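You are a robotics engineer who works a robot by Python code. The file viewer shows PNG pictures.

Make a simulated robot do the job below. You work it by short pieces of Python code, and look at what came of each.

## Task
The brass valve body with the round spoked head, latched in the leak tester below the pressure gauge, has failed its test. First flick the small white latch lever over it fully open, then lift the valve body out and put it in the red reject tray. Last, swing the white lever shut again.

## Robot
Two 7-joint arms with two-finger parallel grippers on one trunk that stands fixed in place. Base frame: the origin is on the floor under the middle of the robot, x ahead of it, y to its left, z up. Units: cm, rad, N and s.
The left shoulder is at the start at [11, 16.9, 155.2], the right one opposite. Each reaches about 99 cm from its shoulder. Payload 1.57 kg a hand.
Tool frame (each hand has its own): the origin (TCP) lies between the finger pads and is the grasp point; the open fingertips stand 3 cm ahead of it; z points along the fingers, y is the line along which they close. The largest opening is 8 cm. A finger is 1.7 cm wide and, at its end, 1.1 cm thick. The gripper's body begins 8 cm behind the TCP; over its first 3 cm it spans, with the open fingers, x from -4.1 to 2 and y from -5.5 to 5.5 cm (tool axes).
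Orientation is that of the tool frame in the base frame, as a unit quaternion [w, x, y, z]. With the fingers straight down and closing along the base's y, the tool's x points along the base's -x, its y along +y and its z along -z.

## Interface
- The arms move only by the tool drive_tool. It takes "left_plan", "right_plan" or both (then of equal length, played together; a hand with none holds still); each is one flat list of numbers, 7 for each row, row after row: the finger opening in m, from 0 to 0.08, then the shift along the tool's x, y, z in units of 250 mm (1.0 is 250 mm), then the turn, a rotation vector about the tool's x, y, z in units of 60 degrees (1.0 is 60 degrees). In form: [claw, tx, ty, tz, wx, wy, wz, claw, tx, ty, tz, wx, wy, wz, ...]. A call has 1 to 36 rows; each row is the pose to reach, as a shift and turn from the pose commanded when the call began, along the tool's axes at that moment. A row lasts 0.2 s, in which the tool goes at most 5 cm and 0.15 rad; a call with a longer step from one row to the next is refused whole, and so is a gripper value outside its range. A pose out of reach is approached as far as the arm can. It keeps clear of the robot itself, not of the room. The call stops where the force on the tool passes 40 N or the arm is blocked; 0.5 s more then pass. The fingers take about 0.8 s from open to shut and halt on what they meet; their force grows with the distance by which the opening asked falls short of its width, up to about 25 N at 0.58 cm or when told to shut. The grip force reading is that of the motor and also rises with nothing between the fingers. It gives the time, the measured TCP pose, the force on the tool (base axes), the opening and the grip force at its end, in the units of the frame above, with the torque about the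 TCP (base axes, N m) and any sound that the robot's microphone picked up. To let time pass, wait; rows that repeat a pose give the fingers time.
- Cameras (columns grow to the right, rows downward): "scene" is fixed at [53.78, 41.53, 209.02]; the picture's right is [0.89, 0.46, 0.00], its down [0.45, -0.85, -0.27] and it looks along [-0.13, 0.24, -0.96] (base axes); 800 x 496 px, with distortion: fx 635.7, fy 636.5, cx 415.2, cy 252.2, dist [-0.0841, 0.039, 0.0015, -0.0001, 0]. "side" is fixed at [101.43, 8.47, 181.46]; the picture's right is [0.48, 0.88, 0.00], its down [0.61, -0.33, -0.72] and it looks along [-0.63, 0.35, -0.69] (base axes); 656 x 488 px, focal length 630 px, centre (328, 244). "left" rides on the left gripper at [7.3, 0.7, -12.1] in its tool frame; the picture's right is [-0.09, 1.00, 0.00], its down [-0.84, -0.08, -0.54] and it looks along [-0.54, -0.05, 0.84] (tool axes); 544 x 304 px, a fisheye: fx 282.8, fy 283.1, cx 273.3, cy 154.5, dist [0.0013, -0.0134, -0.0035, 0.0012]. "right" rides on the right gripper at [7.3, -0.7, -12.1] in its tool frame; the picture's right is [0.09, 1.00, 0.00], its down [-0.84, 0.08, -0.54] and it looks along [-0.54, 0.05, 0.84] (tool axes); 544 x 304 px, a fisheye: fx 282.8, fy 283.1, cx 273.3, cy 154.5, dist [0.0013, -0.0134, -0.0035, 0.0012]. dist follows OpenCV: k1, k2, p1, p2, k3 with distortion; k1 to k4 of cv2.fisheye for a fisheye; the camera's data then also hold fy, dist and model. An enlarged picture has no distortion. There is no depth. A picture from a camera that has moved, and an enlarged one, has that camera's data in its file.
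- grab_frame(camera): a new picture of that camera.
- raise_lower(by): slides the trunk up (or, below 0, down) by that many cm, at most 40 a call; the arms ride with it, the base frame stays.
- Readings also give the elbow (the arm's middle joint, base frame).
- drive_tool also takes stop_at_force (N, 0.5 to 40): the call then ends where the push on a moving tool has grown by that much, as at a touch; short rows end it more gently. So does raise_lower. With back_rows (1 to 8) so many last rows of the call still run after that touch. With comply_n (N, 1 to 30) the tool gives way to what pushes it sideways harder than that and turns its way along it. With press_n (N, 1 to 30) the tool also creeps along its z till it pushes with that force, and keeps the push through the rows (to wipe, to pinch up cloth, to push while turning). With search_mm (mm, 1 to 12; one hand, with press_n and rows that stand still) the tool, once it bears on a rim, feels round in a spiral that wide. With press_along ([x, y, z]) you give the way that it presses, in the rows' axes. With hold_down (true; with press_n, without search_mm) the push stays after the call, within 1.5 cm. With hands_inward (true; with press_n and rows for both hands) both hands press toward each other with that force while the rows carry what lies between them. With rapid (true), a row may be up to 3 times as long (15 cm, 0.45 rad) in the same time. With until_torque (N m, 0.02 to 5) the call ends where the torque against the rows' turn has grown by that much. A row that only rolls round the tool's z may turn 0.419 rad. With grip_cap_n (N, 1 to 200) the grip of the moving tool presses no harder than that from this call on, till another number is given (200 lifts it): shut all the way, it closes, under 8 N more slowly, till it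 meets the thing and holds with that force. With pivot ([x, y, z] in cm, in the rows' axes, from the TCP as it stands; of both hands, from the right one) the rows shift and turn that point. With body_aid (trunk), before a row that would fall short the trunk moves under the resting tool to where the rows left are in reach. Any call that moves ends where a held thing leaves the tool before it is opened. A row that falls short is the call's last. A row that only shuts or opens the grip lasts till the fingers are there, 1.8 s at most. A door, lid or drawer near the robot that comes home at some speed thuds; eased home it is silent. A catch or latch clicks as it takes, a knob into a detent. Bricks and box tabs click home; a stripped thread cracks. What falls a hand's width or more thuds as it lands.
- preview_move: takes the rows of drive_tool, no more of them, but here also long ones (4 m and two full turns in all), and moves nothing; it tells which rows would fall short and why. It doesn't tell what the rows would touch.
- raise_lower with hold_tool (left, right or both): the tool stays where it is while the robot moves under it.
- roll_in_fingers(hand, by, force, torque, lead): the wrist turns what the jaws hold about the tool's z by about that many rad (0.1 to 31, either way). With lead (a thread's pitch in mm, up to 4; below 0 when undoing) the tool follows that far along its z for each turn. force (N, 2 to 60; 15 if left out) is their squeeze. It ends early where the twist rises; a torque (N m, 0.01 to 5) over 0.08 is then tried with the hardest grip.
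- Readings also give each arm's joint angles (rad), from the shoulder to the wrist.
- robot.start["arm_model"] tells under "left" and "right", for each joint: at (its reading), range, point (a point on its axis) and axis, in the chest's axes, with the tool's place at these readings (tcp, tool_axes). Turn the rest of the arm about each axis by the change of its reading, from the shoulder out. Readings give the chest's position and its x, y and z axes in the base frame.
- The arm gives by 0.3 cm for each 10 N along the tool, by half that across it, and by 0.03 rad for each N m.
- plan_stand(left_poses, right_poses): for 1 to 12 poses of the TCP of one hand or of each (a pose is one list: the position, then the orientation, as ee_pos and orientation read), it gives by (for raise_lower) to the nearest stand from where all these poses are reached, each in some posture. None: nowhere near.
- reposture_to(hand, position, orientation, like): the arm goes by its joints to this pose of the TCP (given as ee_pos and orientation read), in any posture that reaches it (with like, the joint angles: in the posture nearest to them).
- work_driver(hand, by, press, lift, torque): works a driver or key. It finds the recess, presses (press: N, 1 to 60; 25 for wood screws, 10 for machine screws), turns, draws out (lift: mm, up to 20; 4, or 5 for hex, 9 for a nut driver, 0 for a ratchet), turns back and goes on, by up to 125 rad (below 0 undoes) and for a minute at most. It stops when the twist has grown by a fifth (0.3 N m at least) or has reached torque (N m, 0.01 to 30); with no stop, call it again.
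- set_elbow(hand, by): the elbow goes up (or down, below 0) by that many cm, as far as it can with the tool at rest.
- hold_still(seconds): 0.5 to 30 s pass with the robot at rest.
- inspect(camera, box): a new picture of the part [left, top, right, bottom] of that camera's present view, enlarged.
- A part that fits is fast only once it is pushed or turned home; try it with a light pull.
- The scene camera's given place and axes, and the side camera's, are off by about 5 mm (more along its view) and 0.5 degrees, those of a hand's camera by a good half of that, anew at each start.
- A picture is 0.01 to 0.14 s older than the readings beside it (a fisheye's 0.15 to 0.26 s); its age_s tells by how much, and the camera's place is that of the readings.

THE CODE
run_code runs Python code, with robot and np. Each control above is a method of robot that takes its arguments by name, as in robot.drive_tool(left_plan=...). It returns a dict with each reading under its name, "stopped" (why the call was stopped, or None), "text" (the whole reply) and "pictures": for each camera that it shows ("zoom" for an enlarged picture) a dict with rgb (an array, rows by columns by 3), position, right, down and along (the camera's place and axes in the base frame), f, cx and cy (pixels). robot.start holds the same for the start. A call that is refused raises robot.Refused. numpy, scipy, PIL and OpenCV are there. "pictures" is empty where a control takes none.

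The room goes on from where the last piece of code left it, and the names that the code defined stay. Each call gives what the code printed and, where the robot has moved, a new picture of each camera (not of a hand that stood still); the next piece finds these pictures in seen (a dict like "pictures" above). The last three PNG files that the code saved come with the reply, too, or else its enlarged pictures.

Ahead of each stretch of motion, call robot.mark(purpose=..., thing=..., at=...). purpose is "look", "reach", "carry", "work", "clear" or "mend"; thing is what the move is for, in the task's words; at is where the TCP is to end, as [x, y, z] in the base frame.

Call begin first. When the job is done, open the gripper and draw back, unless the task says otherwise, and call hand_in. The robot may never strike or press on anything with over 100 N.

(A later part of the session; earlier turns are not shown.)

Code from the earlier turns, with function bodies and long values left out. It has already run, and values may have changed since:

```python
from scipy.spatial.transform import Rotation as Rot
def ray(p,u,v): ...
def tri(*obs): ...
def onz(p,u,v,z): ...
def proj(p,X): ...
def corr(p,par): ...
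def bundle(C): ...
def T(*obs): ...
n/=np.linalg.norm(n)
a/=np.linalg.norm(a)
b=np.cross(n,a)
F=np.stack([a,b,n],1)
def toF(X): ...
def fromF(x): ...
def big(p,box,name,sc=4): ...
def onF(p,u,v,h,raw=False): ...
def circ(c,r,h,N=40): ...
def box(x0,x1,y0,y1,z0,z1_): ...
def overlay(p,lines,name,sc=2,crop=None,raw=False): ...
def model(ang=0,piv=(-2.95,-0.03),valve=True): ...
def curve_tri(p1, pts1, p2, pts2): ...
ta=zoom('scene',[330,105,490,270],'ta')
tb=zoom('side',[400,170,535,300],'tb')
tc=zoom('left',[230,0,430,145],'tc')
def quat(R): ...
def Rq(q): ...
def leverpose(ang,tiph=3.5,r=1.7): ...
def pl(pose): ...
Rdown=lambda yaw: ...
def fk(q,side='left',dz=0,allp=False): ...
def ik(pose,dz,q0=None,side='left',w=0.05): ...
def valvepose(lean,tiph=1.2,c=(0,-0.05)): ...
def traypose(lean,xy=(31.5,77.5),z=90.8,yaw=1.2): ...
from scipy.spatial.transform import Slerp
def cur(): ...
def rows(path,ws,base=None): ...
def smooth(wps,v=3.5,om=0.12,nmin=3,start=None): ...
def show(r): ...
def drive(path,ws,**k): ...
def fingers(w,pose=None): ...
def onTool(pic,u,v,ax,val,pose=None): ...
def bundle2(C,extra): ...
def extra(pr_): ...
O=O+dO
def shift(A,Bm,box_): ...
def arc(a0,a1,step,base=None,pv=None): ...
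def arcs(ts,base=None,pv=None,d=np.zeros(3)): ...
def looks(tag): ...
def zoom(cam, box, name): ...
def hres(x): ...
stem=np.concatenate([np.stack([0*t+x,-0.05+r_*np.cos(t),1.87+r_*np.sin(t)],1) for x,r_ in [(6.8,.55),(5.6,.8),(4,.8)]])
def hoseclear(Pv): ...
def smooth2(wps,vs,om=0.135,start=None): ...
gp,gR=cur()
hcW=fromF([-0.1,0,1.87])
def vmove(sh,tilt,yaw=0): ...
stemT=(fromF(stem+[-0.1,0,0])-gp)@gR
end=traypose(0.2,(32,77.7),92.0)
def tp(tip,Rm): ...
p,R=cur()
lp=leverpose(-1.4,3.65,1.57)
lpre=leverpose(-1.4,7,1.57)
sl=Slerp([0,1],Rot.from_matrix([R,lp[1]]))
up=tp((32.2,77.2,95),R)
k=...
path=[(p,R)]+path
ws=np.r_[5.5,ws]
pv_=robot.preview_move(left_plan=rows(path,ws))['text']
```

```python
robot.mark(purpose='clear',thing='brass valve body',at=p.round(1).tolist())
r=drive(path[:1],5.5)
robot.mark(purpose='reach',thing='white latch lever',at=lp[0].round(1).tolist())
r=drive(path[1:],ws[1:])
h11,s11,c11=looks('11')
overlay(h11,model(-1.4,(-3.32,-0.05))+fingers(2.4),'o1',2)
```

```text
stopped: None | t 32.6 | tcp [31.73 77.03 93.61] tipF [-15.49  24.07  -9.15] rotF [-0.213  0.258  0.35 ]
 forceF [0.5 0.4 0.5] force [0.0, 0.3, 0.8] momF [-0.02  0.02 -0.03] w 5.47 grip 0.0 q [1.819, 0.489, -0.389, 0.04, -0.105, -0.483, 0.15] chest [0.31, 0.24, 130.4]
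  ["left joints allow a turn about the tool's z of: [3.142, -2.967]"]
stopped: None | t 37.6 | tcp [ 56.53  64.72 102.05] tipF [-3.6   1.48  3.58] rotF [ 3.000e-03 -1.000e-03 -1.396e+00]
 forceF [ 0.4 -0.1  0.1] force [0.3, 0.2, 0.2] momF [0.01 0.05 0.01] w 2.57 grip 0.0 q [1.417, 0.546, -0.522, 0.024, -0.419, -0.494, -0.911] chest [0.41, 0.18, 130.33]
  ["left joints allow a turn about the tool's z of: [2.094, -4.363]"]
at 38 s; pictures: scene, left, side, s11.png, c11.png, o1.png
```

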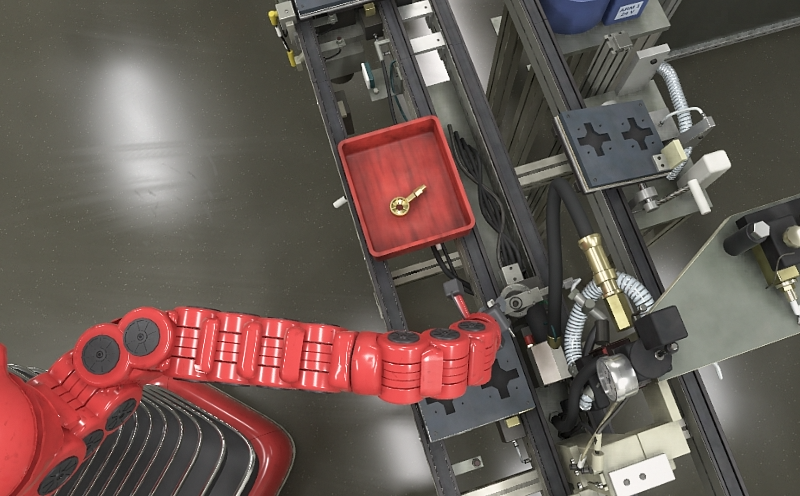

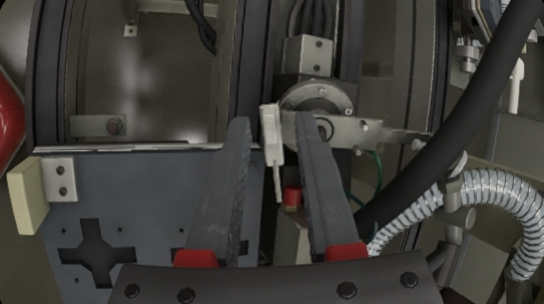

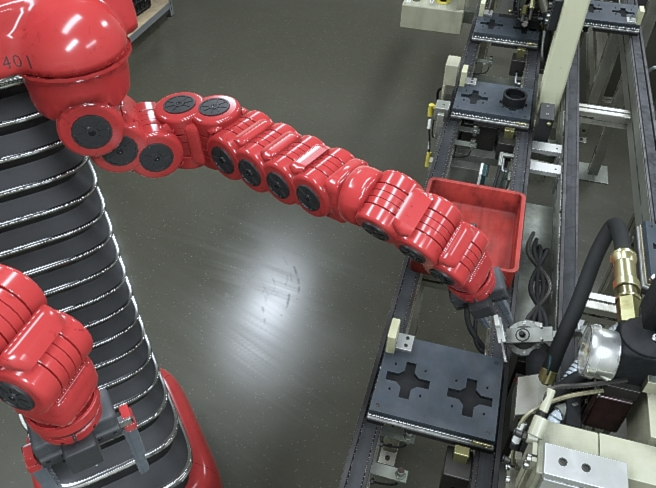

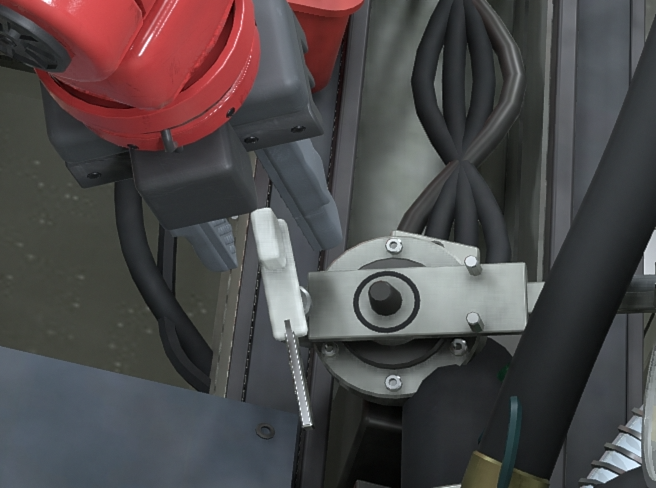

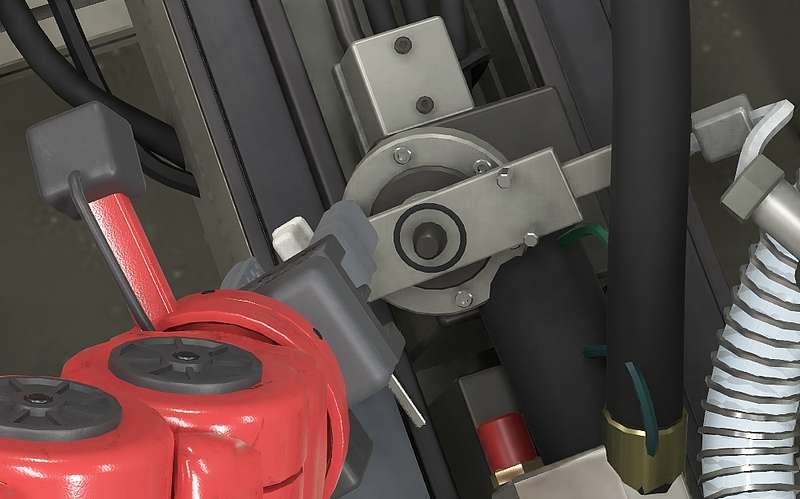

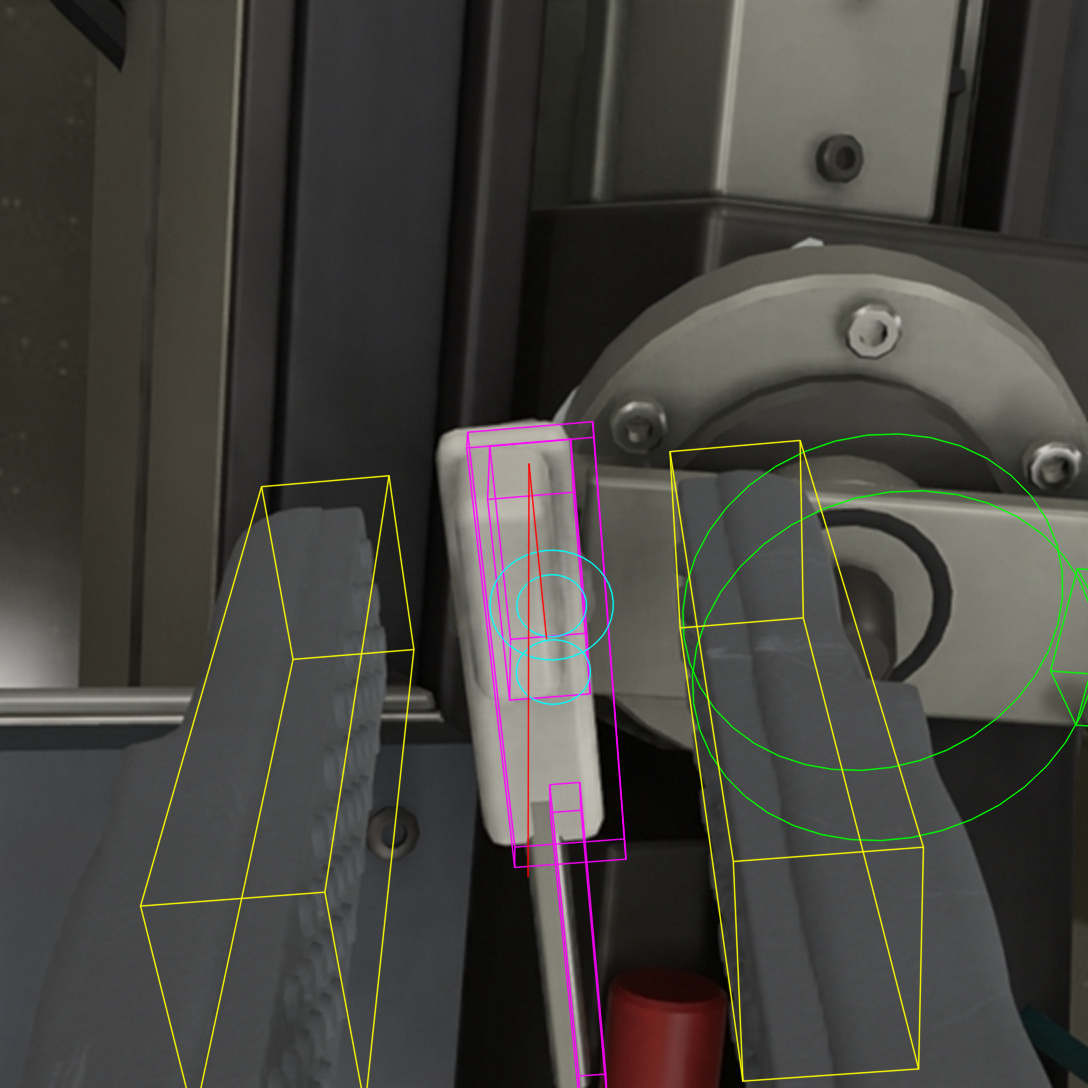

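```python
p,R=cur(); g=p+F@np.array([-0.13,-0.02,-0.2])
r=drive([(g,R),(g,R)],[1.9,0],grip_cap_n=12)
p,R=cur()
ts=np.cumsum([0.04,0.08]+[0.11]*9+[0.1,0.08,0.06,0.04,0.03,0.02])
pvt=toF(p+3*R[:,2]-1.55*R[:,0])[:2]; dd=np.r_[np.array([-3.3,0.06])-pvt,0]; print(pvt,dd,ts[-1])
path=[(p_+F@dd*t_/ts[-1],R_) for (p_,R_),t_ in zip(arcs(ts,pv=pvt),ts)]
if r['left_width']<1.3 and np.linalg.norm(r['left_ft_force'])<8:
    robot.mark(purpose='work',thing='white latch lever',at=path[-1][0].round(1).tolist())
    r=drive(path,0,stop_at_force=14)
h12,s12,c12=looks('12')
```

```text
stopped: None | t 38.8 | tcp [ 56.39  64.86 101.85] tipF [-3.69  1.61  3.34] rotF [ 0.     0.002 -1.397]
 forceF [-1.1  0.1 -0.2] force [-0.8, -0.6, -0.6] momF [-0.01 -0.05  0.03] w 0.79 grip 9.9 q [1.417, 0.546, -0.52, 0.023, -0.417, -0.494, -0.911] chest [0.41, 0.17, 130.33]
  ["left joints allow a turn about the tool's z of: [2.094, -4.363]"]
[-3.42  0.08] [ 0.12 -0.02  0.  ] 1.4400000000000002
stopped: None | t 42.7 | tcp [ 56.62  63.05 100.89] tipF [-5.11  0.1   3.4 ] rotF [-0.001  0.006  0.033]
 forceF [-2.5 -0.5  2.2] force [-1.3, -3.0, 0.8] momF [ 0.07  0.02 -0.3 ] w 0.84 grip 14.0 q [1.077, 0.389, -0.365, 0.22, -0.744, -0.597, 0.178] chest [0.46, 0.15, 130.33]
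  ["left joints allow a turn about the tool's z of: [3.491, -2.793]"]
at 43 s; pictures: scene, left, side, h12.png, s12.png, c12.png
```

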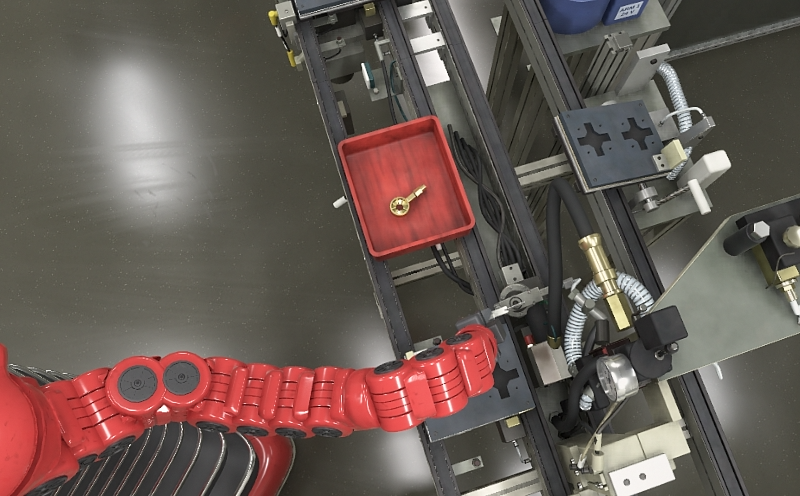

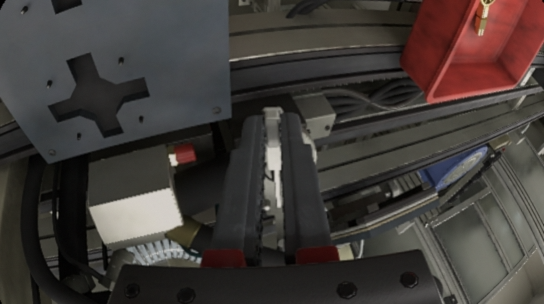

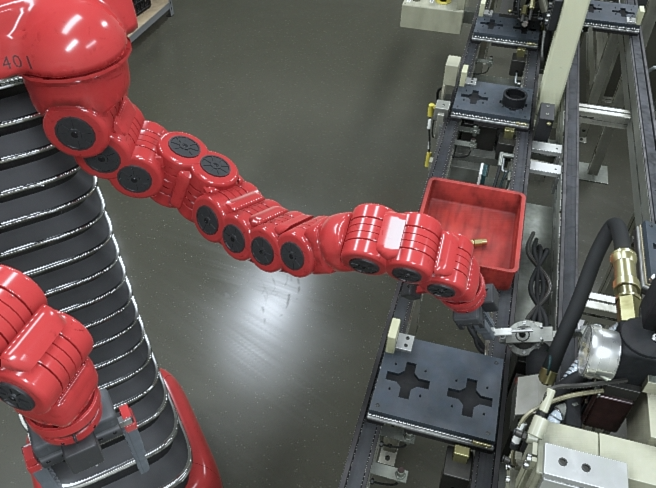

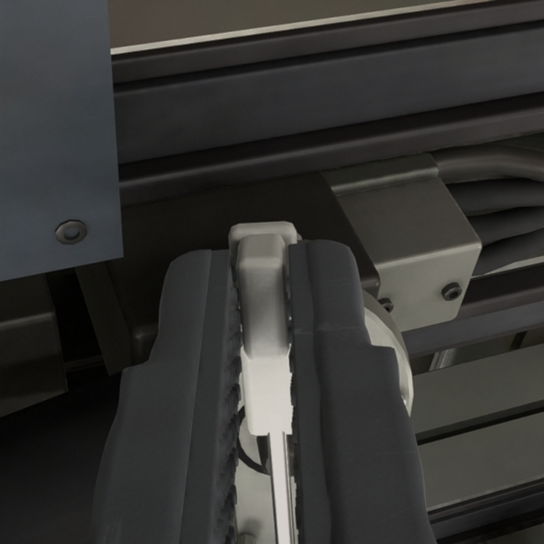

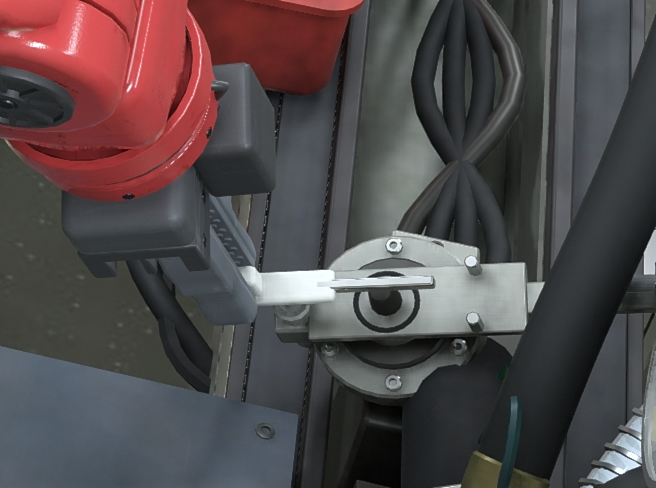

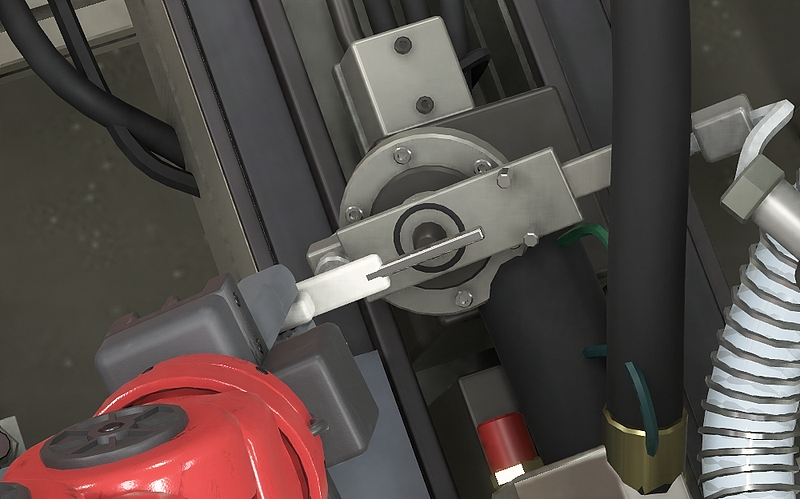

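```python
p,R=cur()
path,k=smooth2([(p+n*3,R),(p+n*12-a*2+b*3,R)],[1.3,2.5])
ws=np.interp(k,[0,1,2],[3,4,8]); path=[(p,R)]+path; ws=np.r_[3,ws]
pv_=robot.preview_move(left_plan=rows(path,ws))['text']; print(pv_)
if 'every row' in pv_:
    robot.mark(purpose='clear',thing='white latch lever',at=path[-1][0].round(1).tolist())
    r=drive(path,ws)
    s13=zoom('side',[478,305,558,365],'s13'); c13=zoom('scene',[330,105,600,350],'c13'); r13=zoom('right',[190,0,420,220],'r13')
```

```text
left hand would fall short: row 10 (row 10: joint 3, 6 at its end (1 is at the shoulder); short by 0.9 cm and 0.0 rad; another posture of the arm reaches the last pose; with body_aid the robot looks for a place from which the rows are in reach)
at 43 s; pictures: scene, side
```

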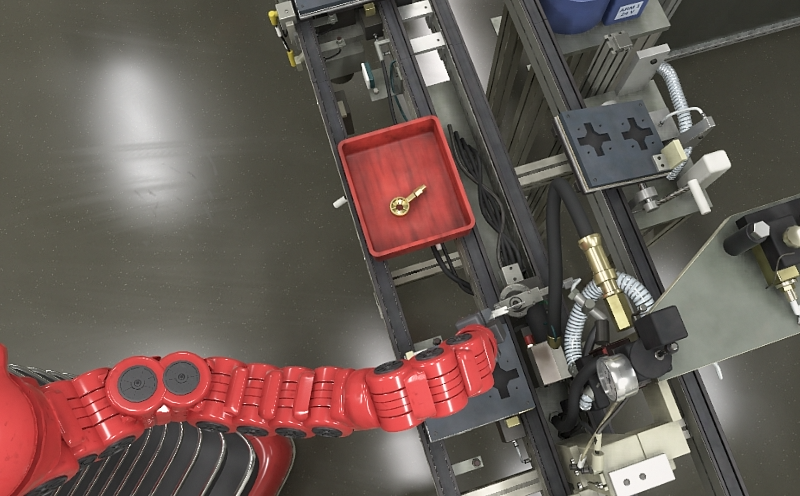

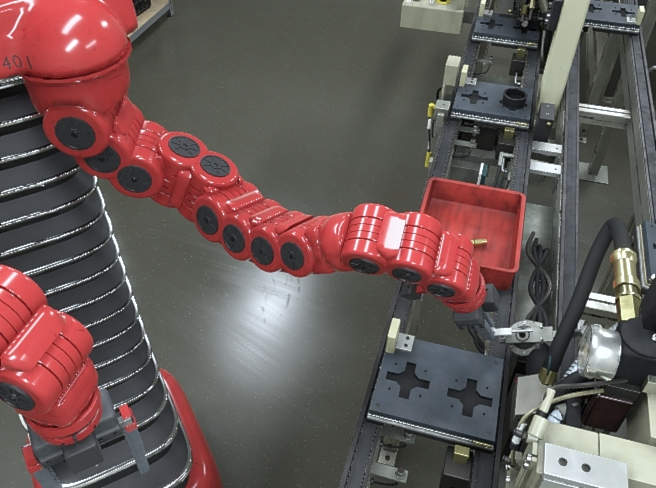

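```python
endR=traypose(0.55,yaw=0.9)[1]
path,k=smooth2([(p+n*3,R),(np.array([50,63,112.]),endR)],[1.3,2.5])
ws=np.interp(k,[0,1,2],[3,4,8]); path=[(p,R)]+path; ws=np.r_[3,ws]
pv_=robot.preview_move(left_plan=rows(path,ws))['text']; print(pv_)
if 'every row' in pv_:
    robot.mark(purpose='clear',thing='white latch lever',at=path[-1][0].round(1).tolist())
    r=drive(path,ws)
    s13=zoom('side',[478,305,558,365],'s13'); c13=zoom('scene',[330,105,600,350],'c13'); r13=zoom('right',[190,0,420,220],'r13')
```

```text
every row is in reach
stopped: None | t 45.7 | tcp [ 50.25  63.07 112.02] tipF [-4.39  7.55 13.34] rotF [-0.292 -0.138  0.127]
 forceF [ 0.3  0.2 -0.2] force [0.1, 0.4, 0.0] momF [ 0.01 -0.01  0.02] w 8.01 grip 0.1 q [1.283, 0.344, -0.525, 0.394, -0.824, -0.691, -0.218] chest [0.35, 0.11, 130.34]
  ["left joints allow a turn about the tool's z of: [2.793, -3.142]"]
at 46 s; pictures: scene, left, side, s13.png, c13.png, r13.png
```

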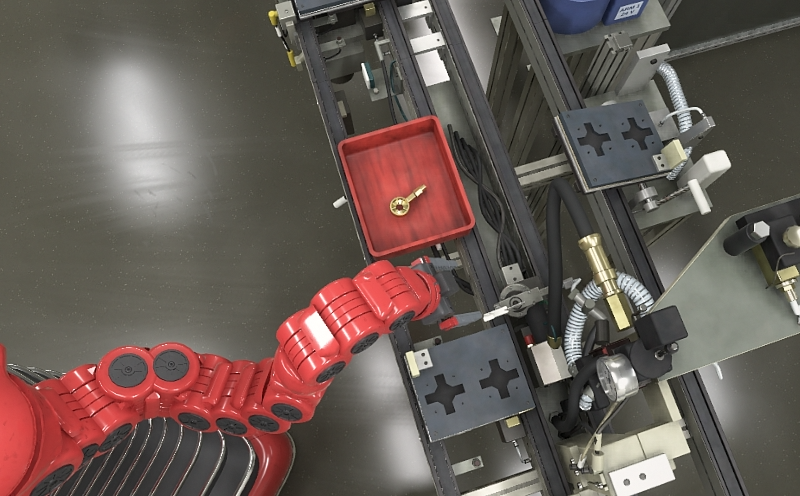

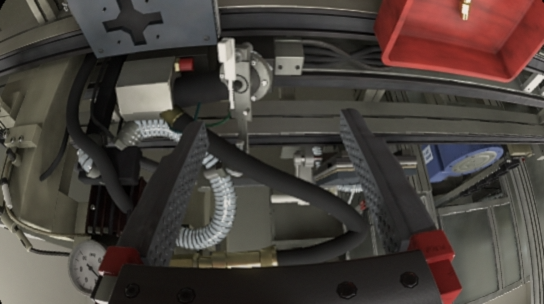

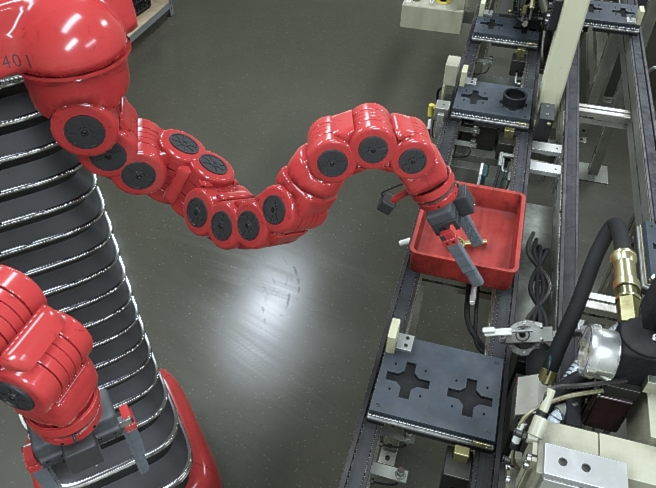

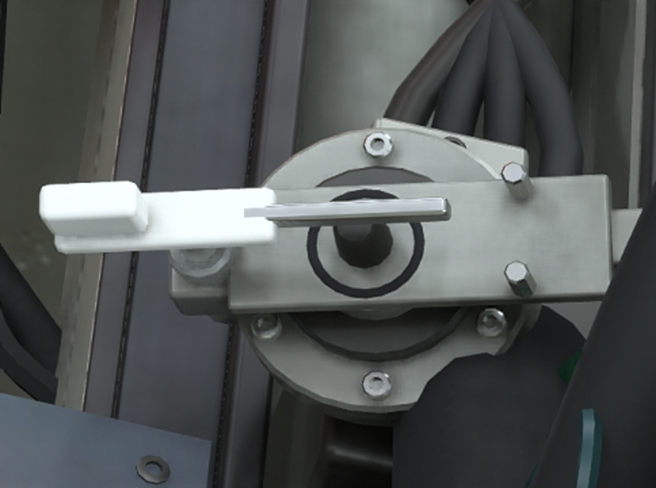

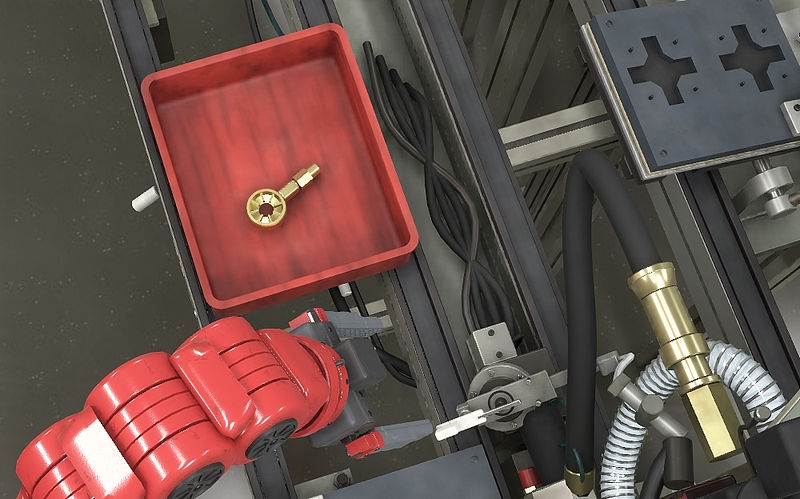

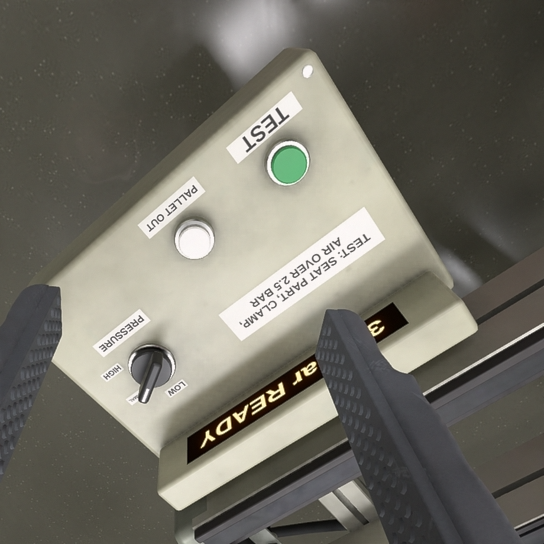

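Request:
hand_in()

```text
Handed in.
```

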